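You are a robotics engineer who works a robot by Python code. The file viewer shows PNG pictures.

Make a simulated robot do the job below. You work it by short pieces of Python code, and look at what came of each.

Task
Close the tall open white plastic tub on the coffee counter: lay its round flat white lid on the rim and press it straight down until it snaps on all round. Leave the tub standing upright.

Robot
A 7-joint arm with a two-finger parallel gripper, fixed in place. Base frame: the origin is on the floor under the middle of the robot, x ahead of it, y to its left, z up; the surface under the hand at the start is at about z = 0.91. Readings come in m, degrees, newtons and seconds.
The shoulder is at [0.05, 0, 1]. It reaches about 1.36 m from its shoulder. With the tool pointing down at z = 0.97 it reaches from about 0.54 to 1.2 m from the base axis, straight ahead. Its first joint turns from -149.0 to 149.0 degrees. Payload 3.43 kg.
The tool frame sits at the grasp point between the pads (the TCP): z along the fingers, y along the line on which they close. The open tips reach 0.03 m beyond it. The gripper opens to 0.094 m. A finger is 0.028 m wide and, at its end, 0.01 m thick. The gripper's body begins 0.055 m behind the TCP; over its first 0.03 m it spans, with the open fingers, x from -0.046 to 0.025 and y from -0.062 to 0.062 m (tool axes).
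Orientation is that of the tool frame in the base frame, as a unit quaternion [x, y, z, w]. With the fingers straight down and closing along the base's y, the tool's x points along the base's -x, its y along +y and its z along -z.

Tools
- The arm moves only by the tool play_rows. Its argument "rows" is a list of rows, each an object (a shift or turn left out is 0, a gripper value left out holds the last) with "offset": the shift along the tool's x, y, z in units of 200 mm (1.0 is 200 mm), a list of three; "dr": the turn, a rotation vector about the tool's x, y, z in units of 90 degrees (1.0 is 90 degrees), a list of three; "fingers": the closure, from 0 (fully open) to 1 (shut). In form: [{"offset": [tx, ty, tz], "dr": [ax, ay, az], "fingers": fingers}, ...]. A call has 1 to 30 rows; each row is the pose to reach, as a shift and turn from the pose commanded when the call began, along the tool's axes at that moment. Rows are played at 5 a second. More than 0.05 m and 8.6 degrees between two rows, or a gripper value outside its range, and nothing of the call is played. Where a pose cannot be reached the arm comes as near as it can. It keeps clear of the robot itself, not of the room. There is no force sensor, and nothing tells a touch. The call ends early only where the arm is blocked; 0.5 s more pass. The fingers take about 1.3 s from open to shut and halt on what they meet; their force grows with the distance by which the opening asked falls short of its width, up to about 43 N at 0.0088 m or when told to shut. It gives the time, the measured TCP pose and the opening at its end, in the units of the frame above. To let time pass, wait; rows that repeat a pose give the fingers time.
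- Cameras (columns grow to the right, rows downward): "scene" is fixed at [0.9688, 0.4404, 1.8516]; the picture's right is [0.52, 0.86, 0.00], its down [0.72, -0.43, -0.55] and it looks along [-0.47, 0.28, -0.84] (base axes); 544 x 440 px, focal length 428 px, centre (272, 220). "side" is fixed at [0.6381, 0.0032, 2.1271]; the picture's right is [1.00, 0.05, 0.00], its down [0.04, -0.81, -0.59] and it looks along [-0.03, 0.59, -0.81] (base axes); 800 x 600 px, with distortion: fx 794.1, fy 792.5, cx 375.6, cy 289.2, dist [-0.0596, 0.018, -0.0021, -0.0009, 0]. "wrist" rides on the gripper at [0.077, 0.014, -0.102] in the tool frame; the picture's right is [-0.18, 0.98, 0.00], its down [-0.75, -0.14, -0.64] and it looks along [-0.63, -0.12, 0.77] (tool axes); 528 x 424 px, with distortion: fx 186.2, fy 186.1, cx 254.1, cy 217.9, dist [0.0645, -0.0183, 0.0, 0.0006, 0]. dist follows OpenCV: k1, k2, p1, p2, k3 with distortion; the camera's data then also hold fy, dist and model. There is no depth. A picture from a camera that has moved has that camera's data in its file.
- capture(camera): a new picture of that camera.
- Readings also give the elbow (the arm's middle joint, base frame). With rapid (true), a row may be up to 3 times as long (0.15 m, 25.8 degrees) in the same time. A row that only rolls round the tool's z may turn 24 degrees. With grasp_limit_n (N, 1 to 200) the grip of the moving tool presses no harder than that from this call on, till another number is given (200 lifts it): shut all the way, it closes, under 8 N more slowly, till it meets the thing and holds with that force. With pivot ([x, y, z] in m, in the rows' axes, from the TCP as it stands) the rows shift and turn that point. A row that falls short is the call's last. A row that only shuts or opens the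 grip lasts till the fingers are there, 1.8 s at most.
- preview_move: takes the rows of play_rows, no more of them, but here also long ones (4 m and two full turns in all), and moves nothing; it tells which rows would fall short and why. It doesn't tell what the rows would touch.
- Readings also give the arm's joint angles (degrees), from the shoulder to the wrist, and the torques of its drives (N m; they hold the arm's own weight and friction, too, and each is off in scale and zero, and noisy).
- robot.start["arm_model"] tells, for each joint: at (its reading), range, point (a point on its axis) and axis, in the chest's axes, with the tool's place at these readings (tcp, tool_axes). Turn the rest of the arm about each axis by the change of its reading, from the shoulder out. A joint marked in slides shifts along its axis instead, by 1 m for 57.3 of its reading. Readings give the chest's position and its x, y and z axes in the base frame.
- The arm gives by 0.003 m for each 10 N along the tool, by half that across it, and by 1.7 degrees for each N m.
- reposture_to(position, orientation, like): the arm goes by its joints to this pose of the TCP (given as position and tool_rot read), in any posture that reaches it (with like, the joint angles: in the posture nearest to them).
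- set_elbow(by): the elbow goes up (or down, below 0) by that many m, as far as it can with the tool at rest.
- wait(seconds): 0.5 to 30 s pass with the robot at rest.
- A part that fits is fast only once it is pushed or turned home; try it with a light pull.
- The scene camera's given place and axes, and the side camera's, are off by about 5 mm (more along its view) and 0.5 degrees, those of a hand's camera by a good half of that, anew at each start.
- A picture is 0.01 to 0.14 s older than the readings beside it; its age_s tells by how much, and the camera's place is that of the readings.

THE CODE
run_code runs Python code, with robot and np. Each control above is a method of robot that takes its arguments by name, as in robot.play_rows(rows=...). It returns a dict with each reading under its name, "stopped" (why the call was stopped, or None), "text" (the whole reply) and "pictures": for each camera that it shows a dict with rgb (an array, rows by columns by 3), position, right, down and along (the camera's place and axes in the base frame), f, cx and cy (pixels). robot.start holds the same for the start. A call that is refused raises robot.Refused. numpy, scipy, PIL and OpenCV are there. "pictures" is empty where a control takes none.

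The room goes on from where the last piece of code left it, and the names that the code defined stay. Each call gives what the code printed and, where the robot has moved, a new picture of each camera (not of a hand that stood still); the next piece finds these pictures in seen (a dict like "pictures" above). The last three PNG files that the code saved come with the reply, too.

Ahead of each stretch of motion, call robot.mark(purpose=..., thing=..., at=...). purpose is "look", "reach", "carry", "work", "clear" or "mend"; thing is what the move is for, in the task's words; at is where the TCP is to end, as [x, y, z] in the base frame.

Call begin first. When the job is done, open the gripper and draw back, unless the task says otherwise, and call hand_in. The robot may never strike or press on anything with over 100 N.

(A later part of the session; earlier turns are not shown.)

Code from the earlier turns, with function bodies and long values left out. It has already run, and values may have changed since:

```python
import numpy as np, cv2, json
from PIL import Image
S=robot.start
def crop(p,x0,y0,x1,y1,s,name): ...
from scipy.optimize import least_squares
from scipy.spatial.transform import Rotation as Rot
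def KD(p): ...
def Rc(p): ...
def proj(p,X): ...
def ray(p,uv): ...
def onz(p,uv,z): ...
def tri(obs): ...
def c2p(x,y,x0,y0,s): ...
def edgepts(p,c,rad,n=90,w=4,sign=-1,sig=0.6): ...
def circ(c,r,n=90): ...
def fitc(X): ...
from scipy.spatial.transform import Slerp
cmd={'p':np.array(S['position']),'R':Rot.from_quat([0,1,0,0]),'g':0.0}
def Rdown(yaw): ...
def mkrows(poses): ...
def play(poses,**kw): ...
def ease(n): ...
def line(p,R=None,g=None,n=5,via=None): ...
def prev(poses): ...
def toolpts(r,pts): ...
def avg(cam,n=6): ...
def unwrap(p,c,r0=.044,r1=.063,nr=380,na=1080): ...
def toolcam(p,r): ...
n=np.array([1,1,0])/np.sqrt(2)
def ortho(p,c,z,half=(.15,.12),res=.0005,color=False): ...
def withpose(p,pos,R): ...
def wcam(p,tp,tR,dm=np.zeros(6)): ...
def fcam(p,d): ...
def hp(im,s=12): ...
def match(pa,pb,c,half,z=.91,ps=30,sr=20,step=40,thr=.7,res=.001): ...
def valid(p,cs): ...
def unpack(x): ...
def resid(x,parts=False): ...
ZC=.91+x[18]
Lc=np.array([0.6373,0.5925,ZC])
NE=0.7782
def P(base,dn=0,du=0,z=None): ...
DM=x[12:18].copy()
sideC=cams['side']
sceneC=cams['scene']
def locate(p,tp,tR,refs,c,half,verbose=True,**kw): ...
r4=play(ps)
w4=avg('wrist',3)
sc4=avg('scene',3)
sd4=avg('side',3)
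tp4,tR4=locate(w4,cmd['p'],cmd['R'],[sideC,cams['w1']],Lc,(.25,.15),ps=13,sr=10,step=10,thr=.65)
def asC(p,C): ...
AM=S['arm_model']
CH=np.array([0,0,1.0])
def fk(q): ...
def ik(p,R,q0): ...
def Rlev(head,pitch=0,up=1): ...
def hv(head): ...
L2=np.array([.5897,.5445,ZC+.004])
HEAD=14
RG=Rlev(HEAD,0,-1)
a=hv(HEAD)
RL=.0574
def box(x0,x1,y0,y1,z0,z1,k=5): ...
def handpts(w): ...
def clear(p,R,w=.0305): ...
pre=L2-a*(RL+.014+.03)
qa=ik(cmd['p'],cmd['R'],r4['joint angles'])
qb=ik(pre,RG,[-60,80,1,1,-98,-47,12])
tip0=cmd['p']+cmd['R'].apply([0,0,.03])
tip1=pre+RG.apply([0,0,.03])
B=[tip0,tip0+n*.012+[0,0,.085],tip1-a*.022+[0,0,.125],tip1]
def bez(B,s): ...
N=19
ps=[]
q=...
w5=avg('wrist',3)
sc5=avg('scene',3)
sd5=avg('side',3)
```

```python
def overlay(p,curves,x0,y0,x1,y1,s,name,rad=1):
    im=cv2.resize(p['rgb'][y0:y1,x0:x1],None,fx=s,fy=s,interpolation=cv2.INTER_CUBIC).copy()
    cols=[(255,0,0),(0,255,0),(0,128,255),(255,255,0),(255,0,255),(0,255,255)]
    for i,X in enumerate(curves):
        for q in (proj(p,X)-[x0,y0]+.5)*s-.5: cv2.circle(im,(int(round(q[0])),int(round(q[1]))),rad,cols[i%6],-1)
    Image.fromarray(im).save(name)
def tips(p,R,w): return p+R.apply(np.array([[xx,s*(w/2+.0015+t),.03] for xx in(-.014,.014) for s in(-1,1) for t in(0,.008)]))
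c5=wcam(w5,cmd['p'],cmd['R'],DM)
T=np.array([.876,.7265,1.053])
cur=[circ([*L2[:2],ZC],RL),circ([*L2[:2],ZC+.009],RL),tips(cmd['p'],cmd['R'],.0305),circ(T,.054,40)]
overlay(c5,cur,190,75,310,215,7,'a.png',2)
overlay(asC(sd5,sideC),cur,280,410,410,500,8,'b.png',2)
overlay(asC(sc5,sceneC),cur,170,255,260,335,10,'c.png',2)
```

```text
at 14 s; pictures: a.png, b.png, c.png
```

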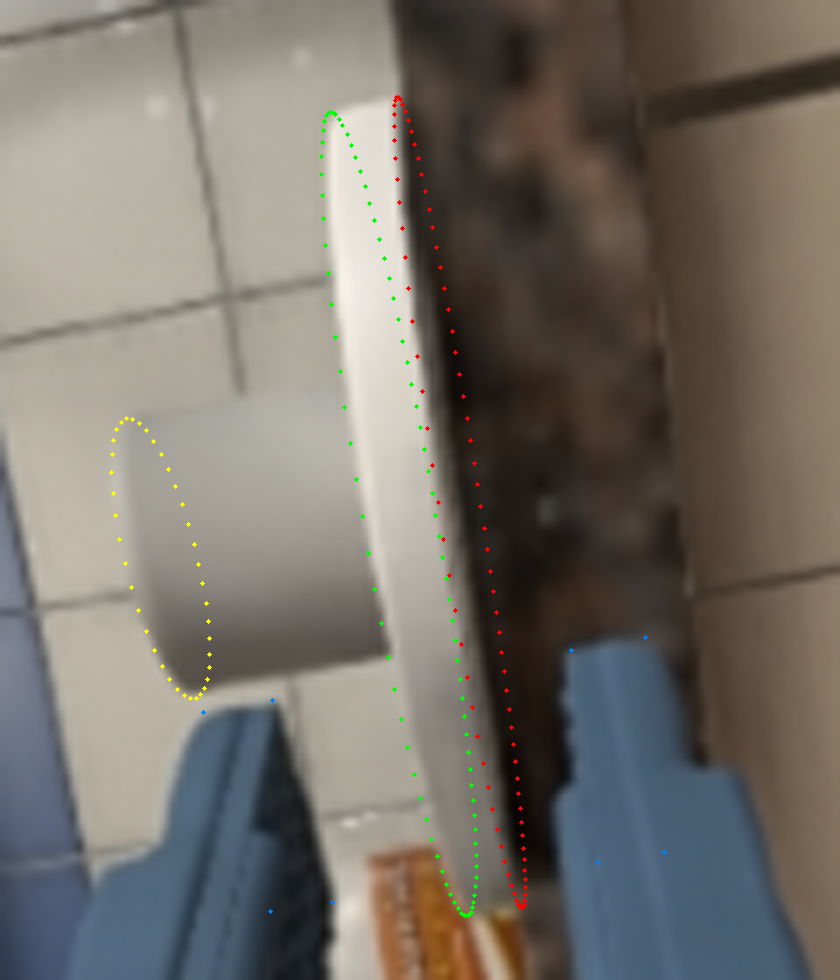

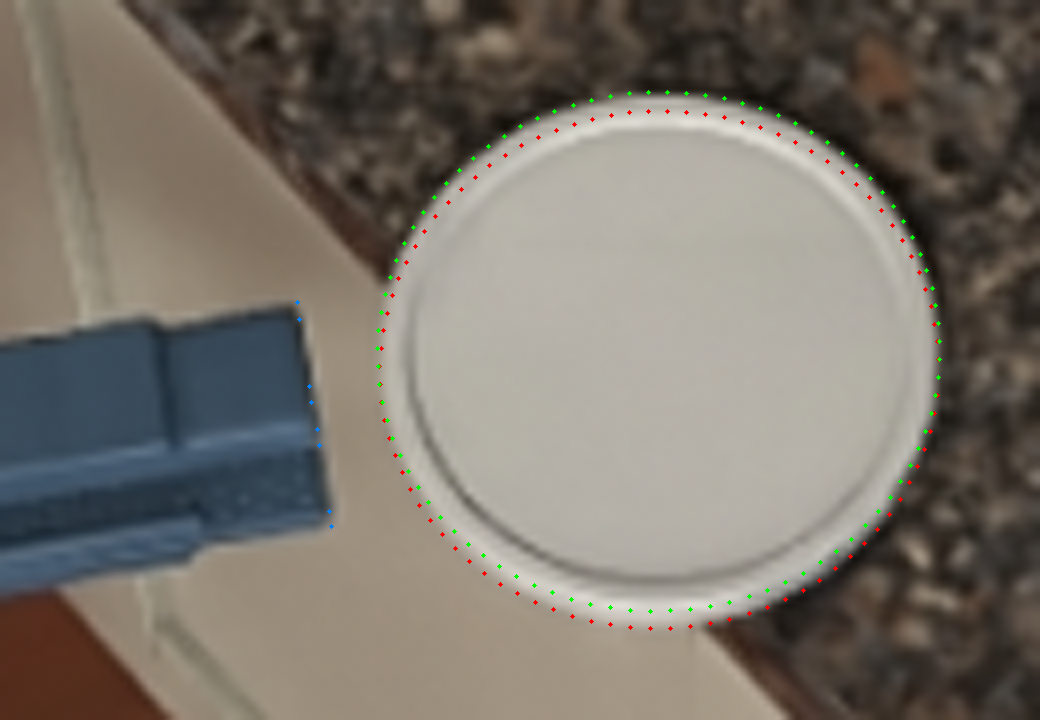

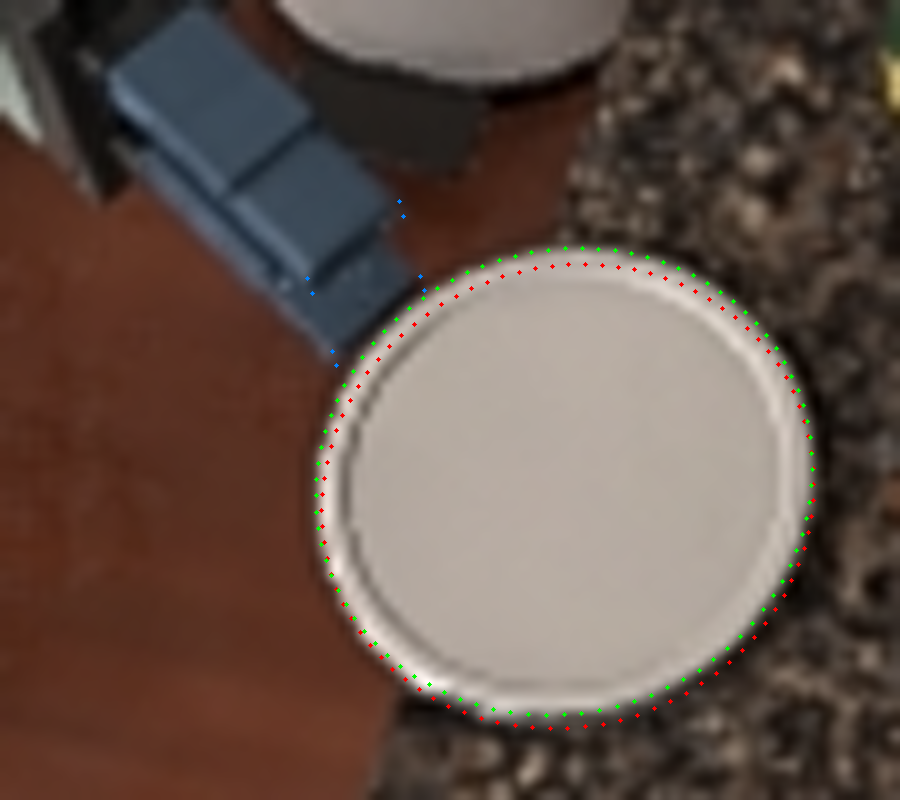

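```python
DEP=.009
gp=L2-a*(RL-DEP+.03); gp[2]=.9150
robot.mark(purpose='reach',thing='round flat white lid',at=gp.tolist())
ps=line(gp,g=.76,n=4)+[(gp,RG,1.0)]
r6=play(ps,grasp_limit_n=18)
w6=avg('wrist',3); sc6=avg('scene',3); sd6=avg('side',3)
cur=[circ([*L2[:2],ZC],RL),circ([*L2[:2],ZC+.008],RL),tips(cmd['p'],cmd['R'],r6['grip_width'])]
overlay(wcam(w6,cmd['p'],cmd['R'],DM),cur,190,75,310,235,6,'a.png',1)
overlay(asC(sd6,sideC),cur,280,410,410,500,8,'b.png',1)
```

```text
stopped None t 15.9 pos [0.5117, 0.5246, 0.9156] err mm [-1.9 -0.9  0.6] rot err [-0.04 -0.18  0.07] w 0.0088
 q [-60.5, 81.1, 1.3, 1.7, -98.5, -47.1, 12.2] tau [1.92, 15.18, -6.1, -5.96, -0.77, -0.12, 0.07]
at 16 s; pictures: scene, wrist, side, a.png, b.png
```

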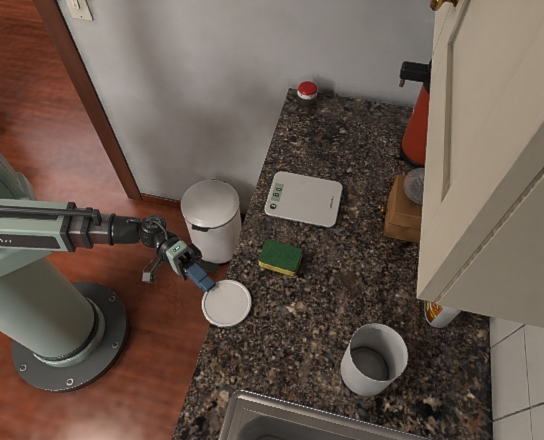

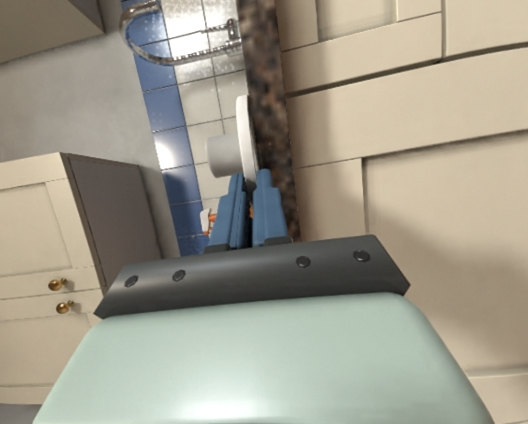

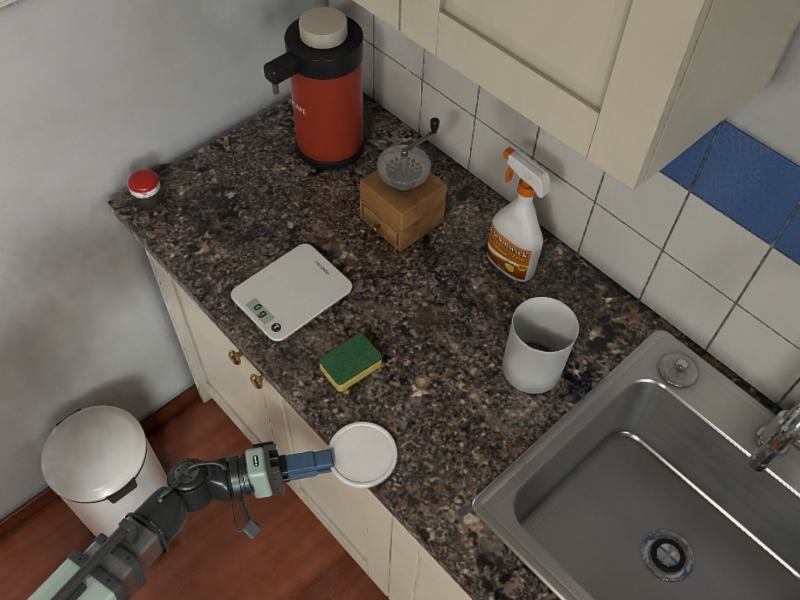

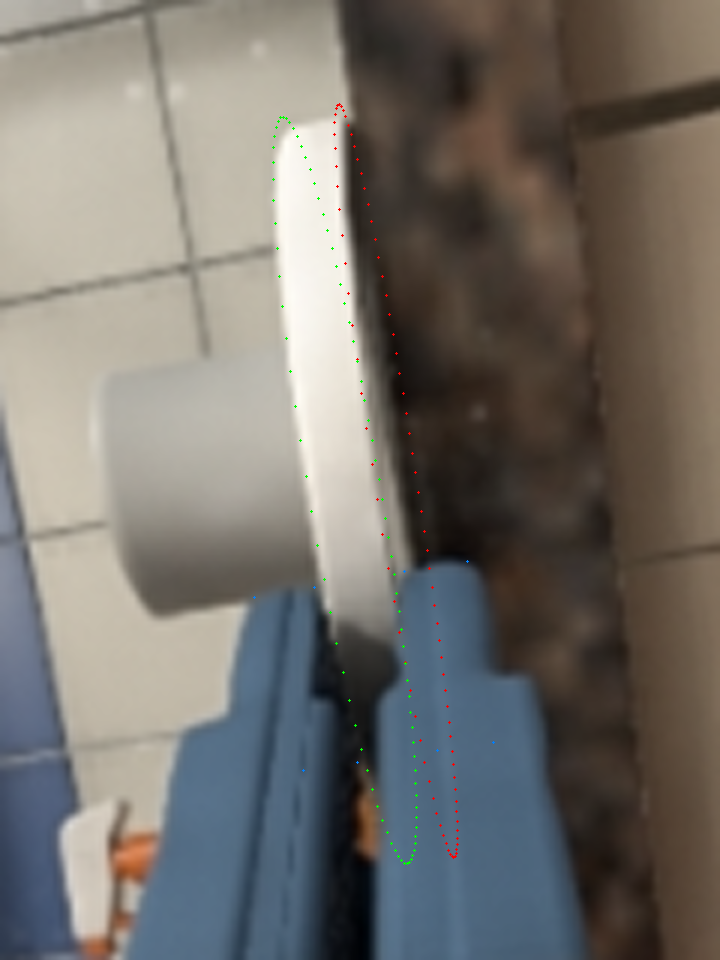

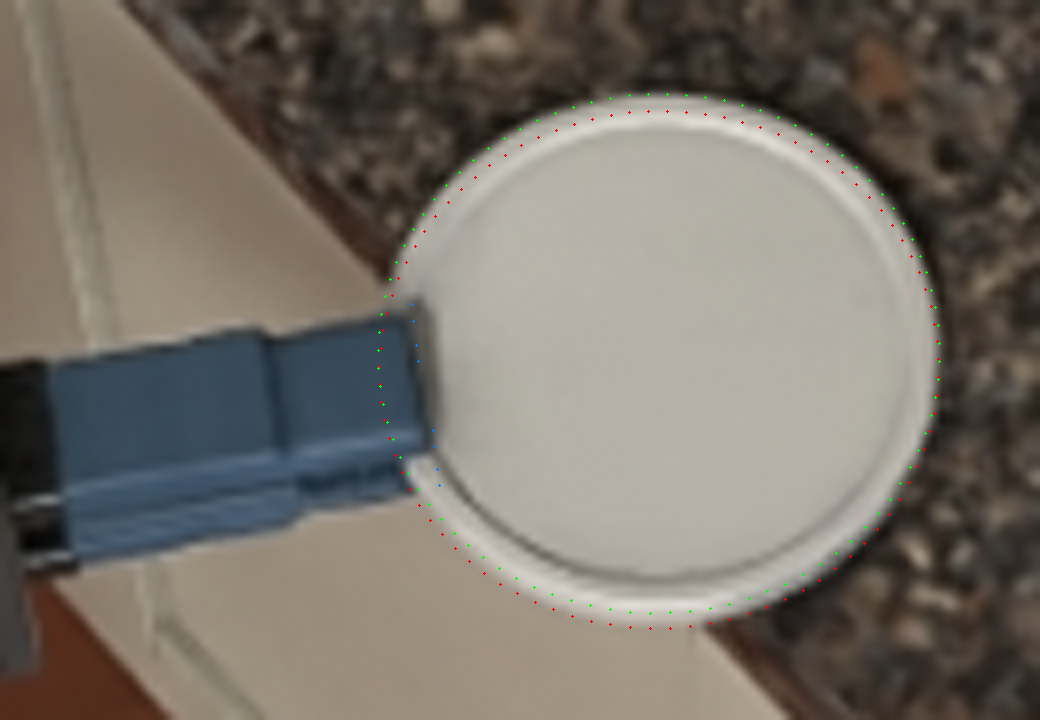

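```python
sdA=asC(avg('side',6),sideC); scA=asC(avg('scene',6),sceneC)
def dist2curve(p,X,pts):
    q=proj(p,X); c=q.mean(0); d=np.linalg.norm(pts[:,None]-q[None],axis=2); i=d.argmin(1)
    t=np.roll(q,-1,0)-np.roll(q,1,0); t/=np.linalg.norm(t,axis=1,keepdims=True); nn=np.c_[t[:,1],-t[:,0]]; nn*=np.sign(((q-c)*nn).sum(1))[:,None]
    return ((pts-q[i])*nn[i]).sum(1)
ang=np.linspace(0,360,120,endpoint=False)
def rimedges(p,T,R,w=2.5):
    az=np.degrees(np.arctan2(*(p['position'][:2]-T[:2])[::-1])); rel=np.abs((ang-az+180)%360-180)
    q=proj(p,circ(T,R,120)); c=proj(p,T)[0]
    far=edgepts(p,c,q[rel>100],w=w,sig=.4); near=edgepts(p,c,q[rel<70],w=w,sign=1,sig=.4)
    return far[far[:,2]>12,:2],near[near[:,2]>12,:2]
def botedges(p,T,R):
    az=np.degrees(np.arctan2(*(p['position'][:2]-T[:2])[::-1])); rel=np.abs((ang-az+180)%360-180)
    B_=np.r_[T[:2],ZC]; e=edgepts(p,proj(p,B_)[0],proj(p,circ(B_,R,120))[rel<75],w=2.5,sig=.4); return e[e[:,2]>12,:2]
E=[(p,*rimedges(p,T,.054),botedges(p,T,.051)) for p in(sdA,scA)]
def f(v):
    return np.concatenate([np.r_[dist2curve(p,circ(v[:3],v[3],720),fa),dist2curve(p,circ(v[:3],v[4],720),ne),dist2curve(p,circ([v[0],v[1],ZC+.001],v[5],720),bo)] for p,fa,ne,bo in E])
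s=least_squares(f,[*T,.054,.053,.051],loss='soft_l1',f_scale=.3,x_scale=.001,diff_step=1e-4); print(s.x.round(4),np.std(s.fun),[(len(e[1]),len(e[2]),len(e[3])) for e in E])
T=s.x[:3].copy(); RT=s.x[3]
for p,fa,ne,bo in E: print(fitc(onz(p,np.vstack([fa,ne]),T[2])),fitc(onz(p,bo,ZC+.001)))
cur=[circ(T,RT),circ([*T[:2],ZC],s.x[5])]
overlay(sdA,cur,490,285,590,400,8,'a.png',1); overlay(scA,cur,330,315,420,405,10,'b.png',1)
```

```text
[0.877  0.7262 1.0522 0.0544 0.0526 0.0517] 0.2116895521432636 [(53, 47, 48), (53, 47, 50)]
(array([0.87739292, 0.72727359, 0.05345933]), np.float64(0.00031507086388278364)) (array([0.87706717, 0.72657118, 0.05182692]), np.float64(0.0004992393034080015))
(array([0.87660959, 0.72728947, 0.0535662 ]), np.float64(0.0005498746526324174)) (array([0.87701378, 0.72620489, 0.05178197]), np.float64(0.0003965755124305307))
at 16 s; pictures: a.png, b.png
```

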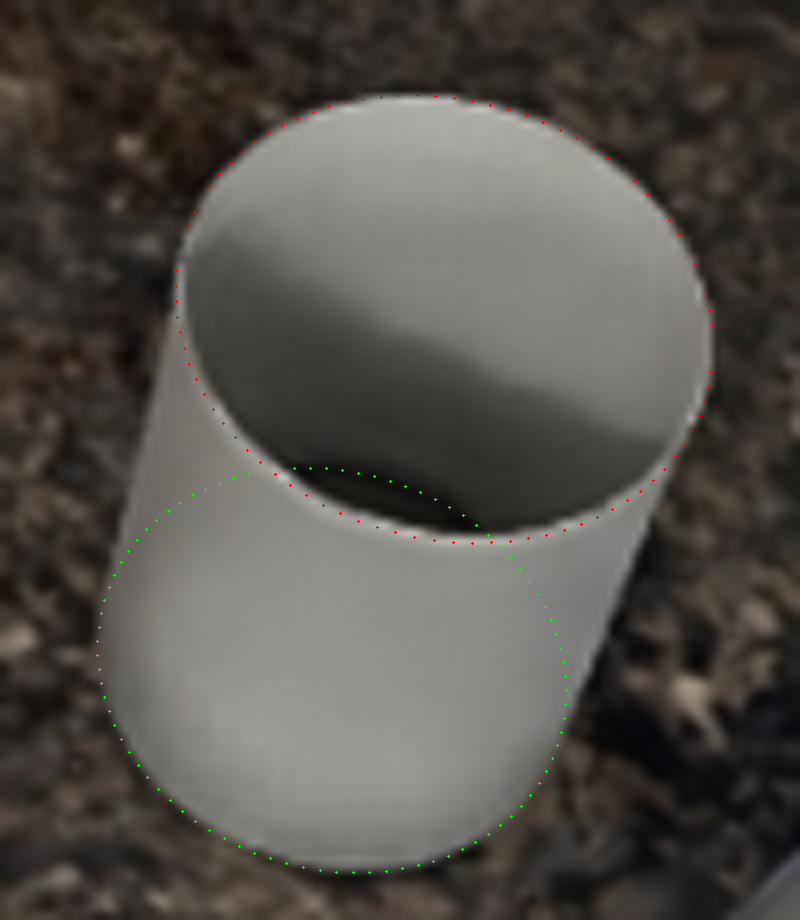

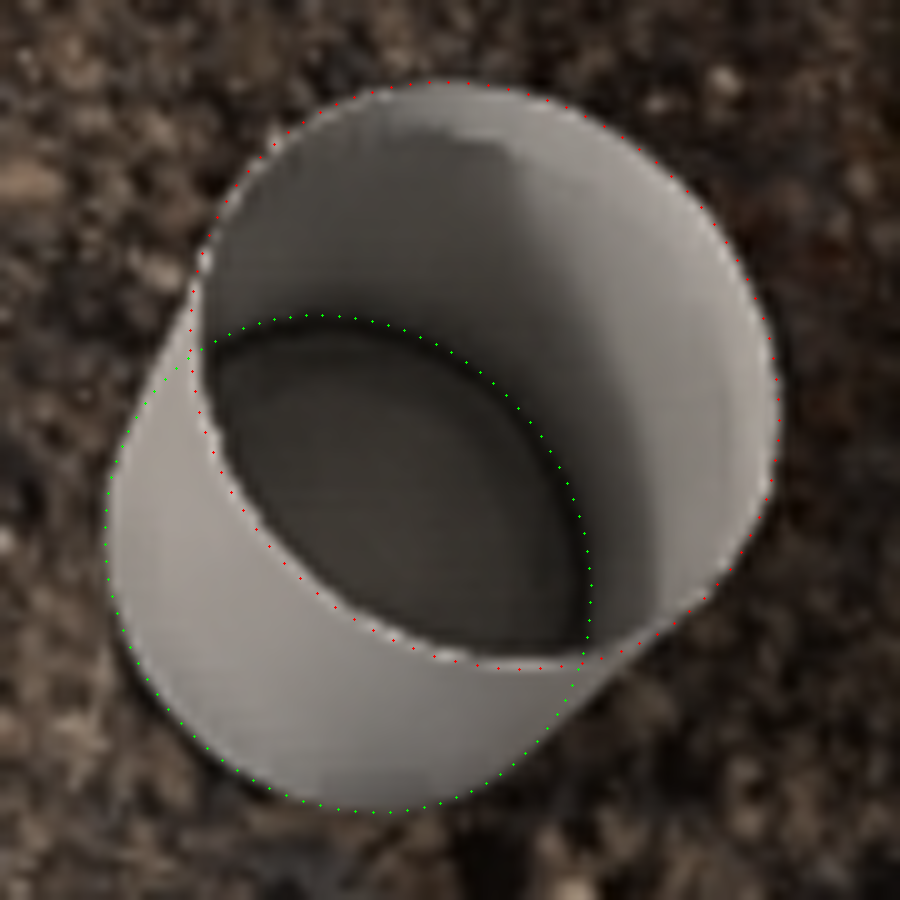

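```python
tgt=P(gp,.012,0,.965)
robot.mark(purpose='carry',thing='round flat white lid',at=tgt.tolist())
r7=play(line(tgt,n=5,via=P(gp,0,0,.945)))
w7=avg('wrist',3); sc7=avg('scene',3); sd7=avg('side',3)
def lidcurves(p,R,lc,tilt=Rot.identity(),rads=((RL,.004),(RL,-.004))):
    t=np.linspace(0,2*np.pi,90,endpoint=False)
    return [p+R.apply(lc+tilt.apply(np.c_[r*np.cos(t),np.full(90,h),r*np.sin(t)])) for r,h in rads]
LT=np.array([0,0,.03+RL-.008])
cur=lidcurves(cmd['p'],cmd['R'],LT)+[tips(cmd['p'],cmd['R'],r7['grip_width'])]
overlay(wcam(w7,cmd['p'],cmd['R'],DM),cur,190,75,310,235,6,'a.png',1)
overlay(asC(sd7,sideC),cur,290,390,420,480,8,'b.png',1)
```

```text
stopped None t 17.3 pos [0.5225, 0.5332, 0.966] err mm [ 0.4 -0.8  1. ] rot err [-0.04 -0.18  0.07] w 0.0087
 q [-60.2, 86.4, 1.5, 1.9, -93.5, -46.2, 4.9] tau [2.14, 15.82, -2.41, -4.25, -0.72, 0.1, 0.19]
at 17 s; pictures: scene, wrist, side, a.png, b.png
```

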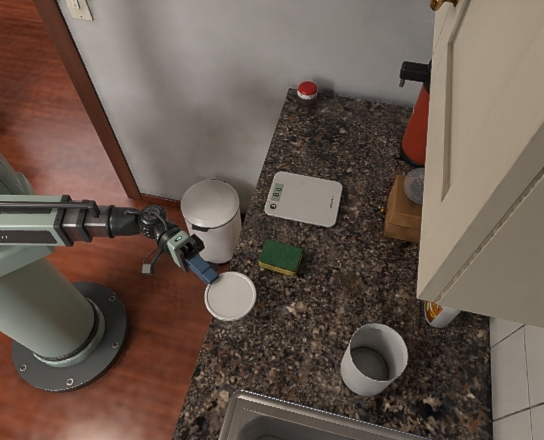

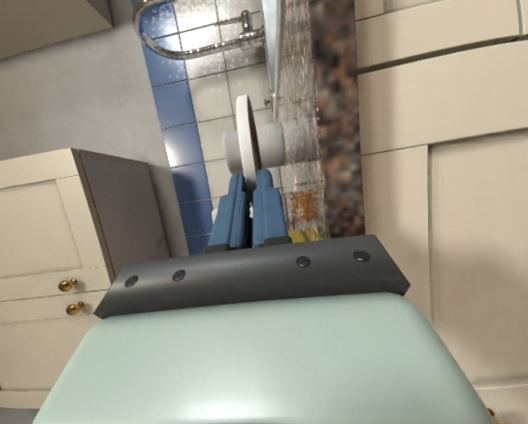

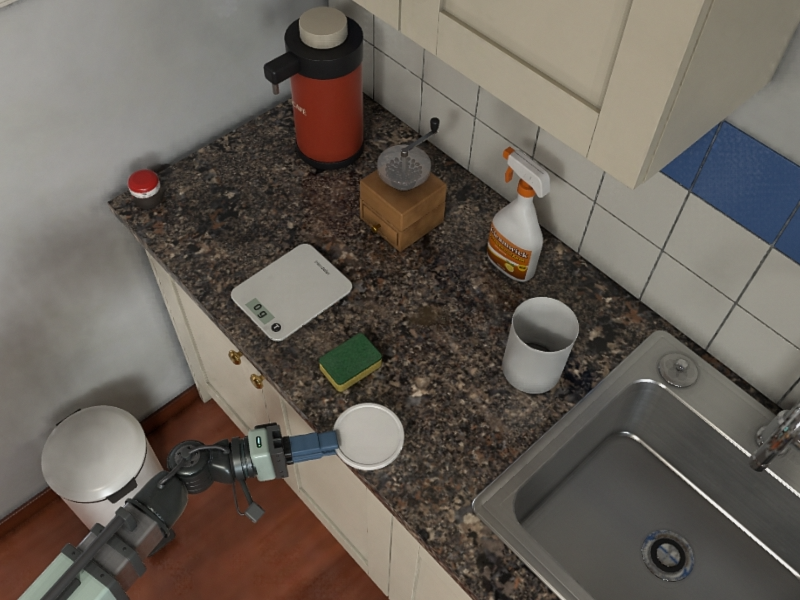

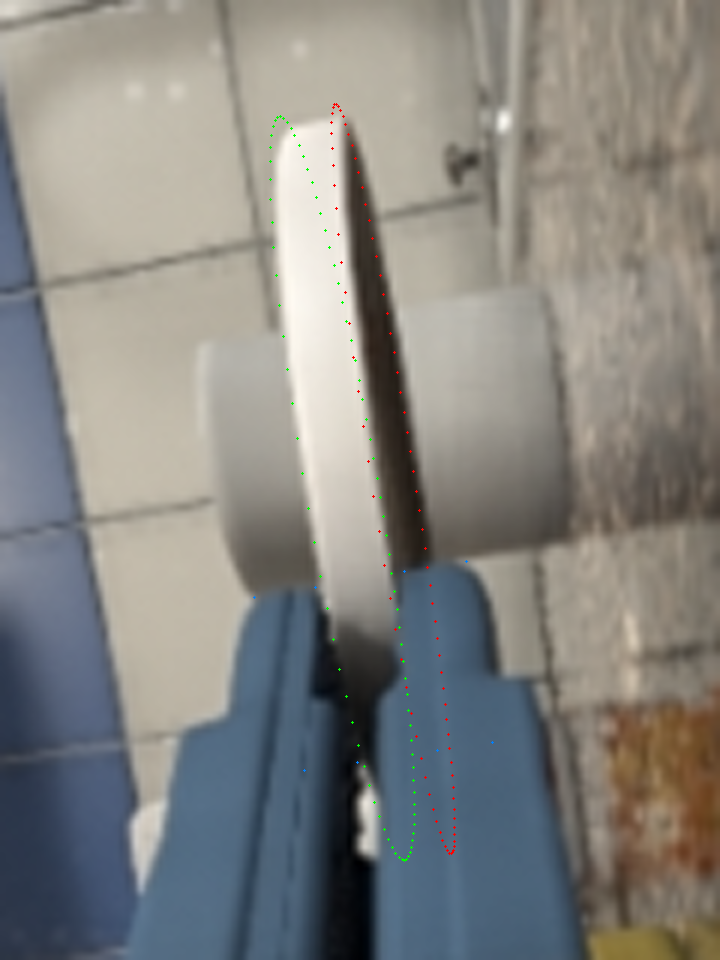

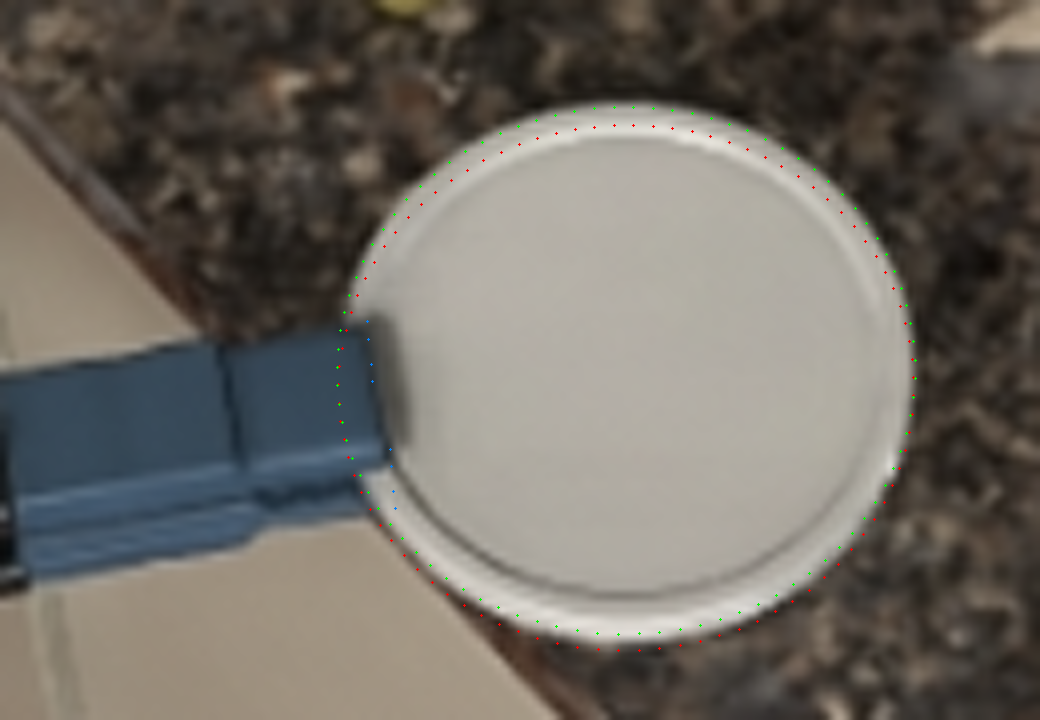

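```python
LT=np.array([-.001,0,.0794]); HEAD2=20; TH=10; a2=hv(HEAD2); RP=Rlev(HEAD2,TH,-1)
def tcp_for(fc,lat,farz,R):
    # skirt-bottom centre fc ahead of the tub's axis, lat to the left, far skirt bottom at farz over the rim
    c=R.apply(LT+[0,.0044,0]); far=R.apply(LT+[0,.0044,RL])
    p=T+a2*fc+np.cross([0,0,1],a2)*lat-c; p[2]=T[2]+farz-far[2]; return p
hov=tcp_for(.003,0,.010,RP); print(hov)
B=[cmd['p'],cmd['p']+[.03,.02,.12],hov+[-.10,-.055,.05],hov]
sl=Slerp([0,1],Rot.concatenate([cmd['R'],RP]))
ps=[(bez(B,s),sl(min(s,1)),1.0) for s in ease(16)]
for p,R,g in ps:
    X=np.vstack(lidcurves(p,R,LT)); near=np.linalg.norm(X[:,:2]-T[:2],axis=1)<RT+.01
    print(p.round(3),clear(p,R,.009)[0],(X[near,2].min()-T[2]).round(3) if near.any() else None)
prev(ps)
```

```text
[0.80741406 0.6998331  1.09030358]
[0.526 0.537 0.978] 44 None
[0.532 0.54  0.994] 47 None
[0.542 0.546 1.011] 50 None
[0.554 0.554 1.03 ] 59 None
[0.571 0.564 1.048] 75 None
[0.591 0.576 1.065] 92 None
[0.614 0.589 1.079] 108 None
[0.639 0.604 1.091] 121 None
[0.665 0.619 1.1  ] 131 None
[0.691 0.634 1.106] 137 None
[0.717 0.649 1.109] 140 0.035
[0.741 0.663 1.108] 141 0.033
[0.763 0.675 1.105] 139 0.029
[0.781 0.685 1.101] 135 0.023
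[0.796 0.694 1.095] 130 0.016
[0.807 0.7   1.09 ] 125 0.01
max step 0.031694309021130344 0.9079336812876712
every row is in reach
at 17 s; pictures: scene, wrist, side
```

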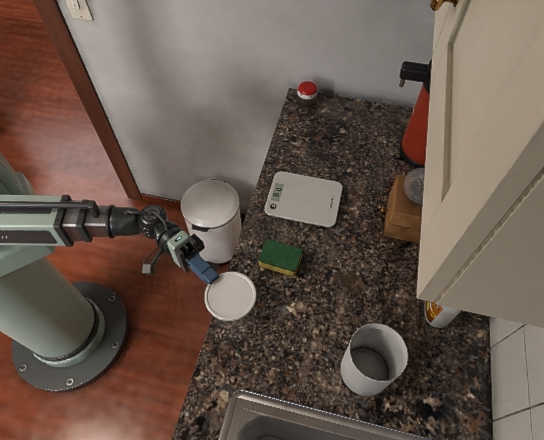

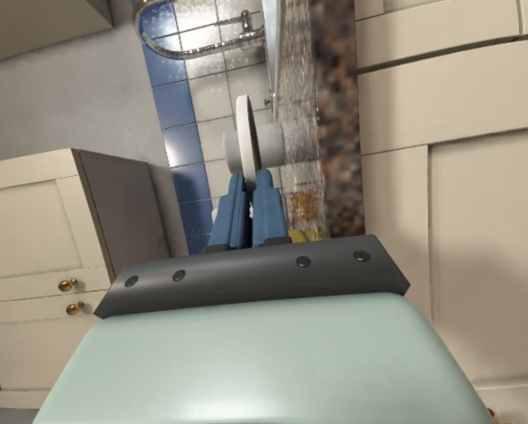

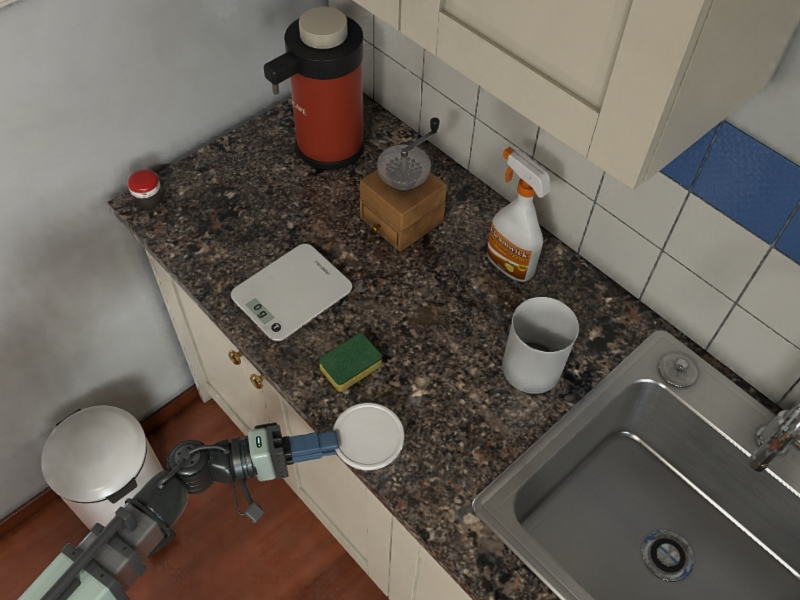

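```python
robot.mark(purpose='carry',thing='round flat white lid',at=hov.tolist())
r8=play(ps)
w8=avg('wrist',4); sc8=avg('scene',4); sd8=avg('side',4)
cur=lidcurves(cmd['p'],cmd['R'],LT)+[circ(T,RT),tips(cmd['p'],cmd['R'],r8['grip_width']),circ([*T[:2],ZC],.0517)]
overlay(wcam(w8,cmd['p'],cmd['R'],DM),cur,210,75,420,235,5,'a.png',1)
overlay(asC(sd8,sideC),cur,480,270,600,400,7,'b.png',1)
overlay(asC(sc8,sceneC),cur,325,305,425,405,9,'c.png',1)
```

```text
stopped None t 20.9 pos [0.8068, 0.7004, 1.0906] err mm [-0.6  0.6  0.3] rot err [0.02 0.02 0.11] w 0.0087
 q [-47.9, 98.3, 10.2, 10.6, -57.1, -33.1, -32.5] tau [1.56, 24.57, 6.53, 1.43, -0.31, 0.87, 0.04]
at 21 s; pictures: scene, wrist, side, a.png, b.png, c.png
```

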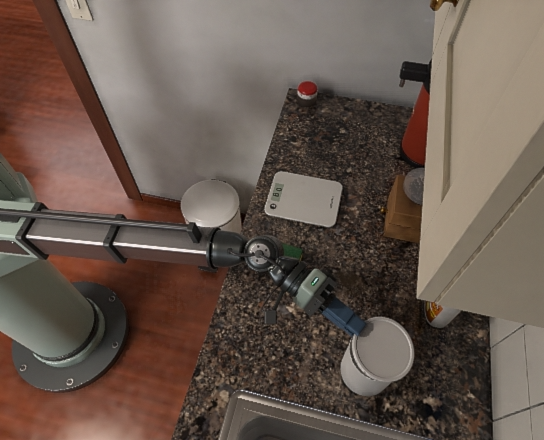

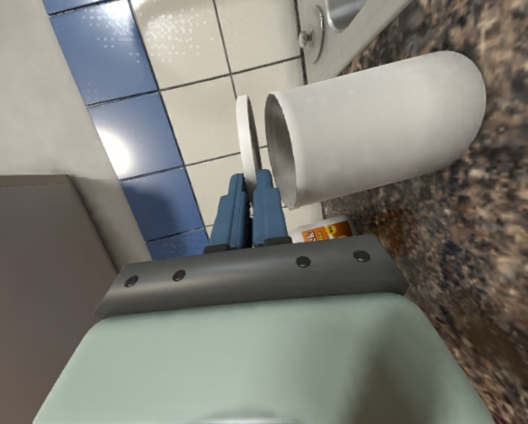

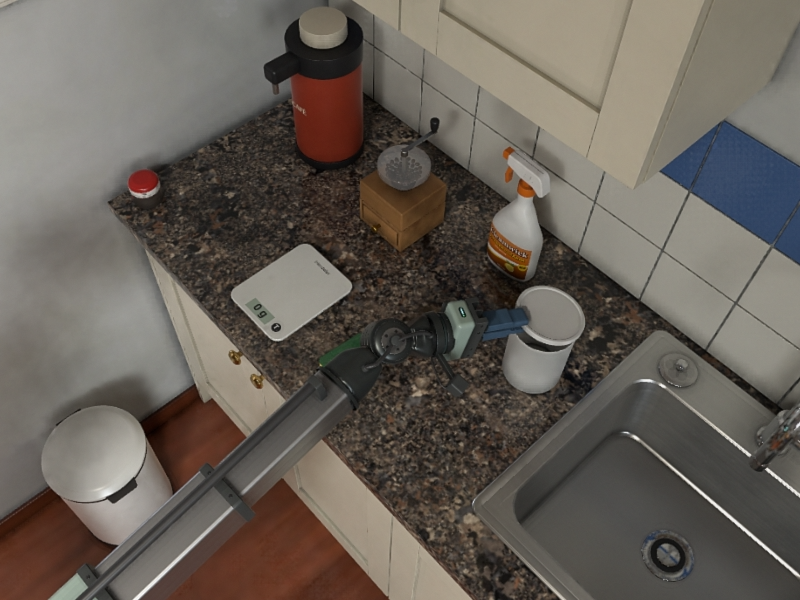

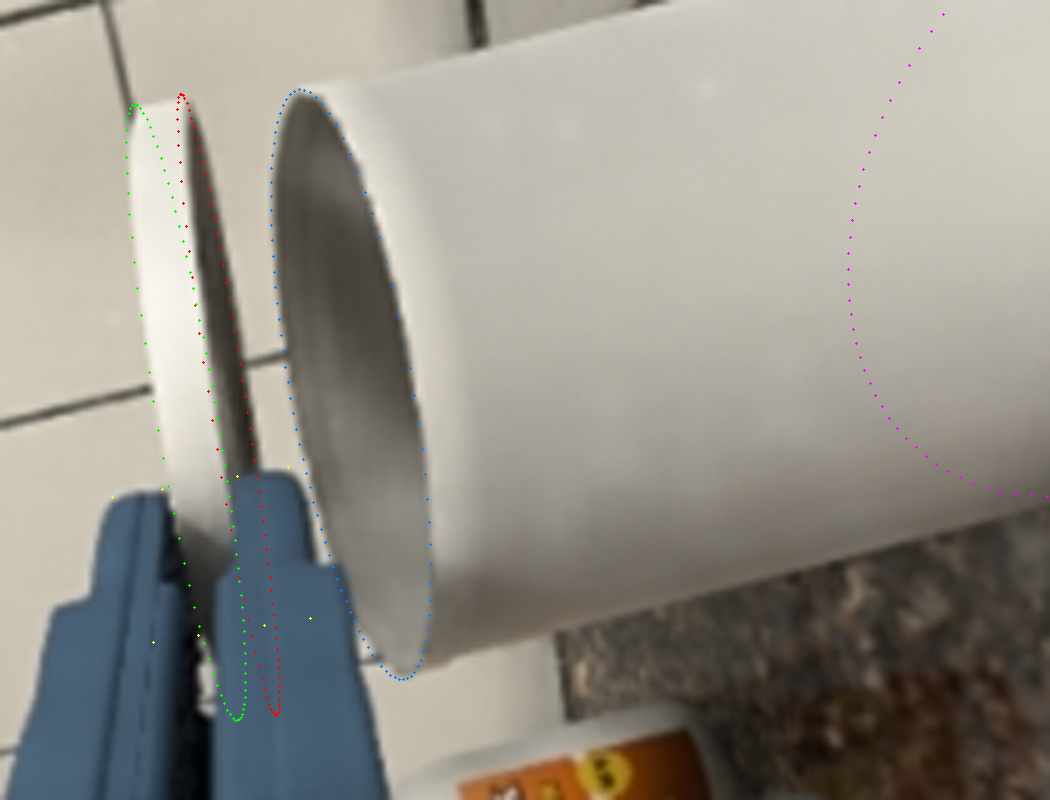

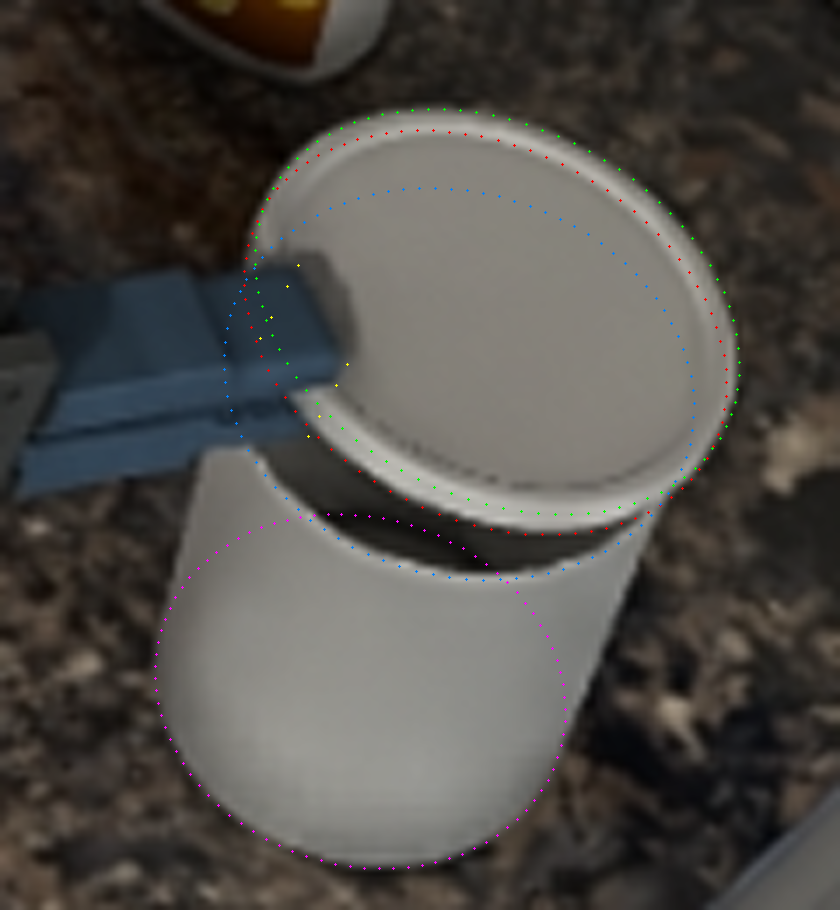

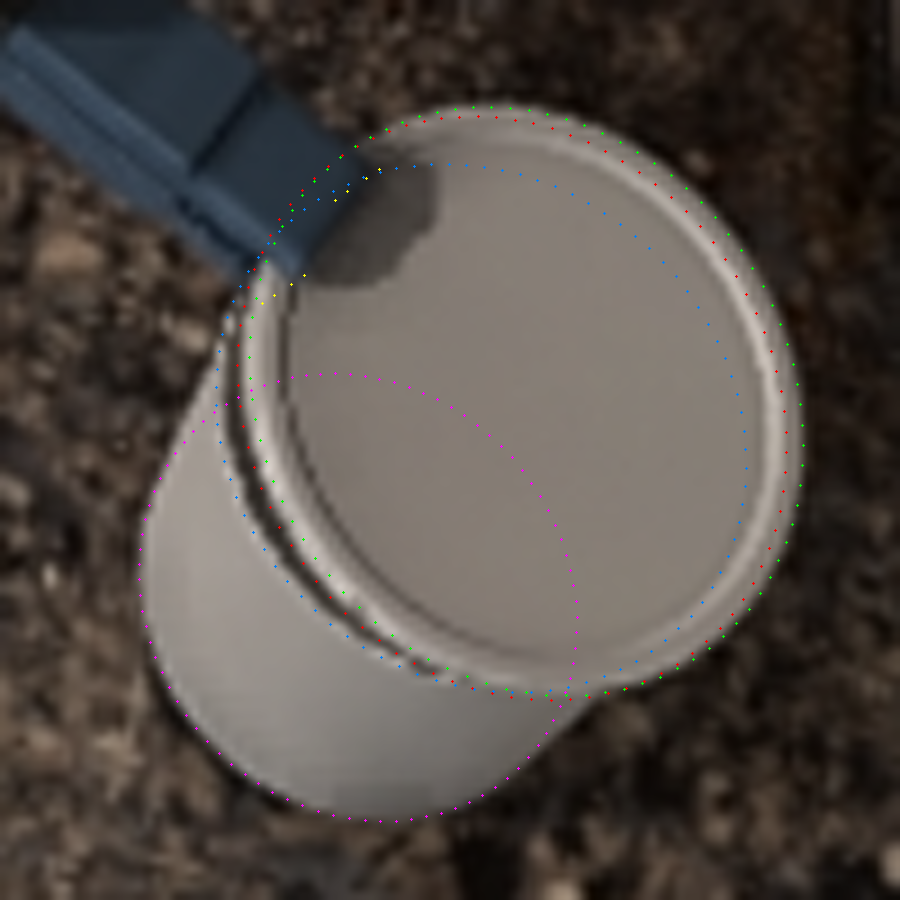

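```python
setp=tcp_for(.003,0,-.004,RP)
robot.mark(purpose='carry',thing='round flat white lid',at=setp.tolist())
r9=play(line(setp,n=4))
def look(tag=None,lid=True,w=None):
    global wv,scv,sdv
    wv=wcam(avg('wrist',4),cmd['p'],cmd['R'],DM); scv=asC(avg('scene',4),sceneC); sdv=asC(avg('side',4),sideC)
    return wv,scv,sdv
w9,sc9,sd9=look()
cur=lidcurves(cmd['p'],cmd['R'],LT)+[circ(T,RT),tips(cmd['p'],cmd['R'],r9['grip_width']),circ([*T[:2],ZC],.0517)]
overlay(w9,cur,215,75,335,225,7,'a.png',1)
overlay(sd9,cur,480,270,600,400,7,'b.png',1)
crop(w9,215,75,335,225,7,'c.png')
```

```text
stopped None t 22.0 pos [0.8069, 0.7007, 1.0777] err mm [-0.5  0.9  1.4] rot err [ 0.05 -0.09  0.23] w 0.0087
 q [-47.9, 97.5, 10.1, 10.5, -58.3, -32.6, -31.1] tau [2.0, 24.83, 5.26, 1.3, -0.44, 0.82, 0.14]
at 22 s; pictures: scene, wrist, side, a.png, b.png, c.png
```

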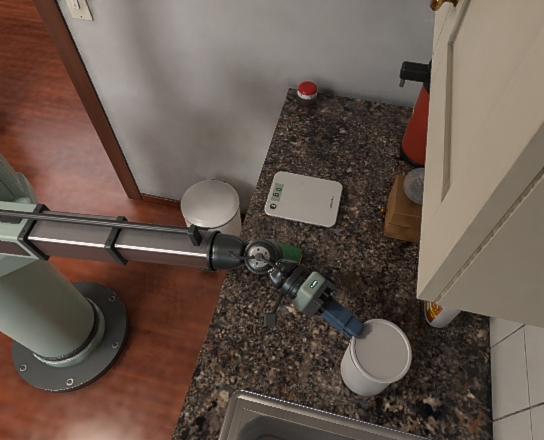

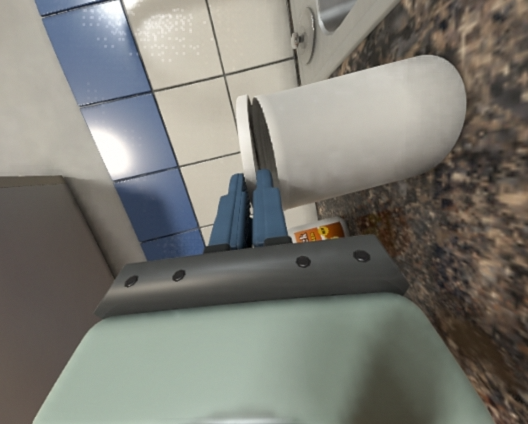

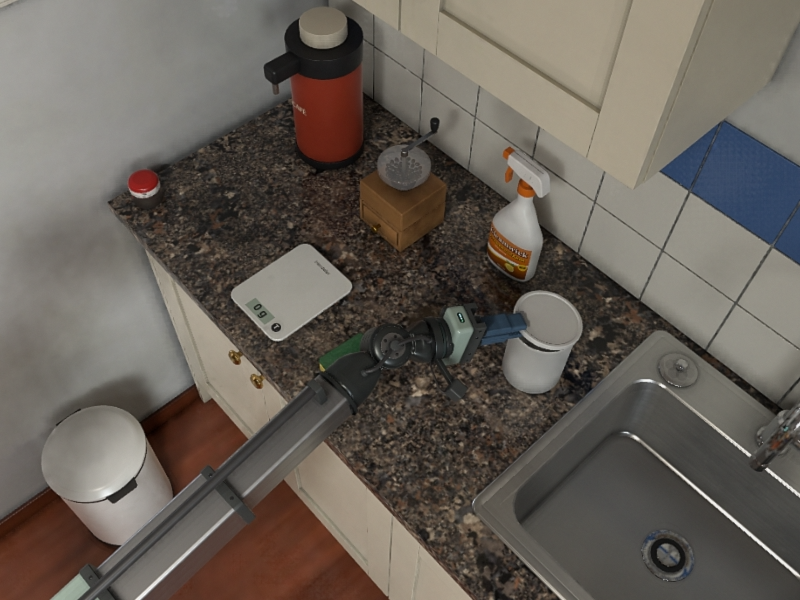

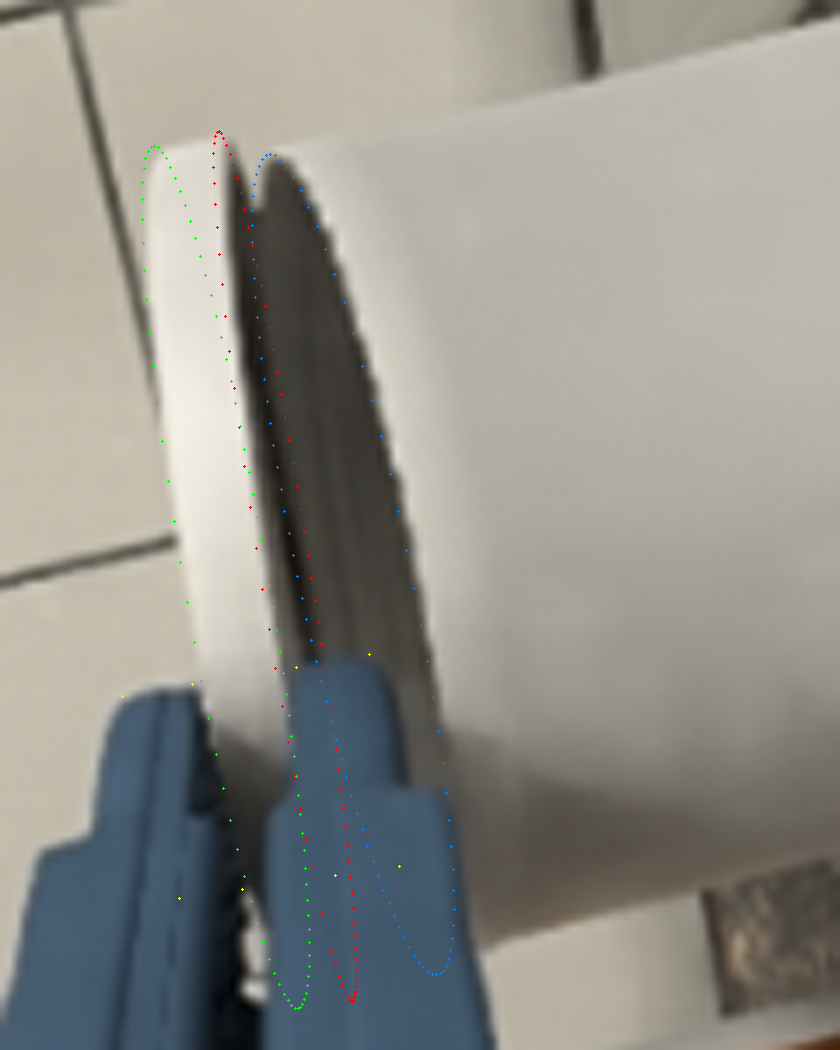

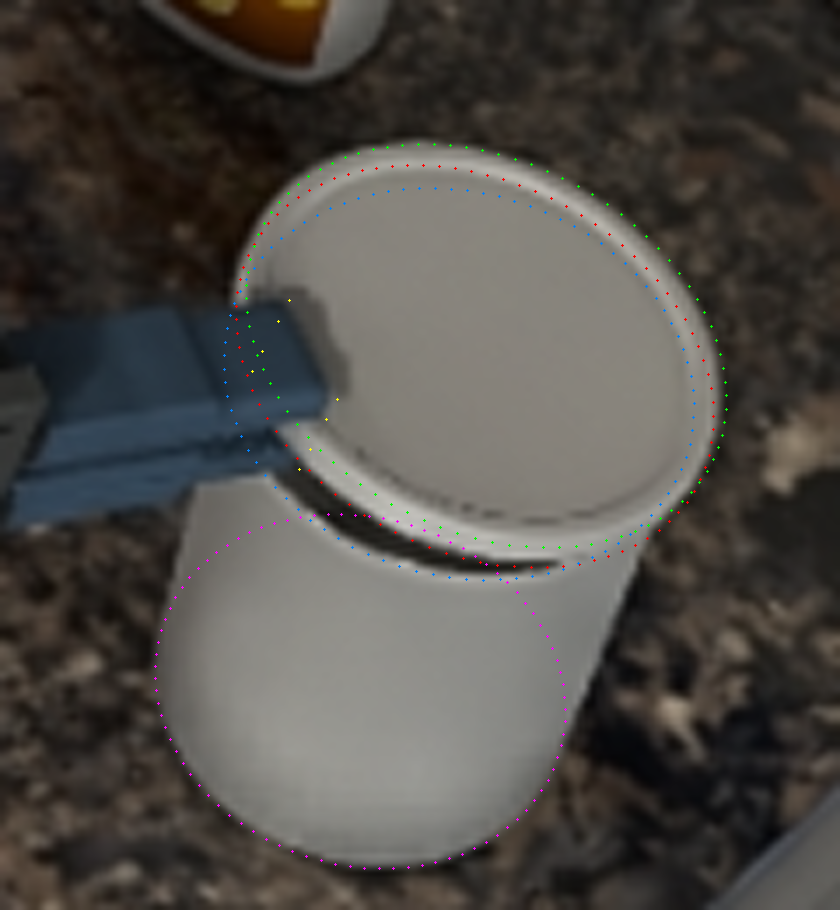

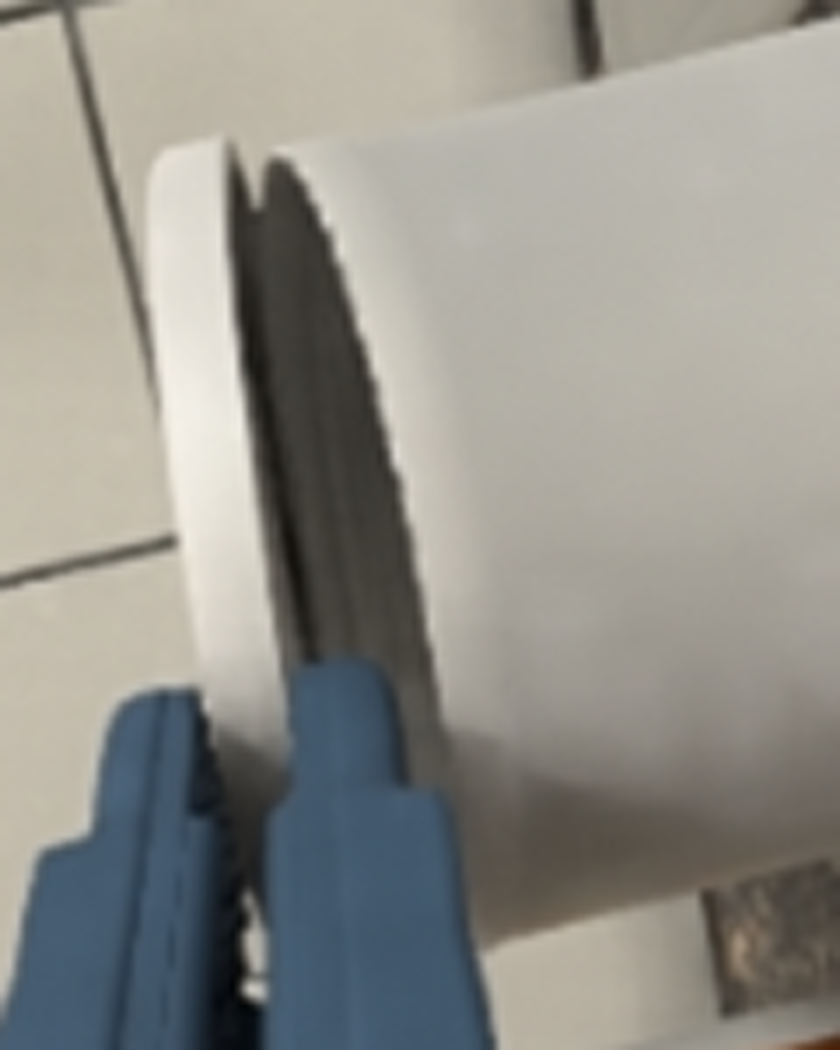

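```python
tgt=setp-a2*.007
robot.mark(purpose='clear',thing='round flat white lid',at=tgt.tolist())
r10=play([(setp,RP,.845),(setp-a2*.0015,RP,.845),(setp-a2*.004,RP,.845),(tgt,RP,.845)])
w10,sc10,sd10=look()
cur=lidcurves(setp,cmd['R'],LT)+[circ(T,RT),tips(cmd['p'],cmd['R'],r10['grip_width']),circ([*T[:2],ZC],.0517)]
overlay(w10,cur,215,75,335,225,7,'a.png',1)
overlay(sd10,cur,480,270,600,400,7,'b.png',1)
overlay(sc10,cur,325,305,425,405,9,'c.png',1)
```

```text
stopped None t 23.6 pos [0.7997, 0.6974, 1.078] err mm [-1.1 -0.   1.7] rot err [ 0.05 -0.09  0.23] w 0.015
 q [-48.1, 97.5, 9.9, 10.3, -58.4, -32.8, -31.1] tau [2.17, 24.52, 5.62, 1.67, -0.44, 0.73, 0.04]
at 24 s; pictures: scene, wrist, side, a.png, b.png, c.png
```

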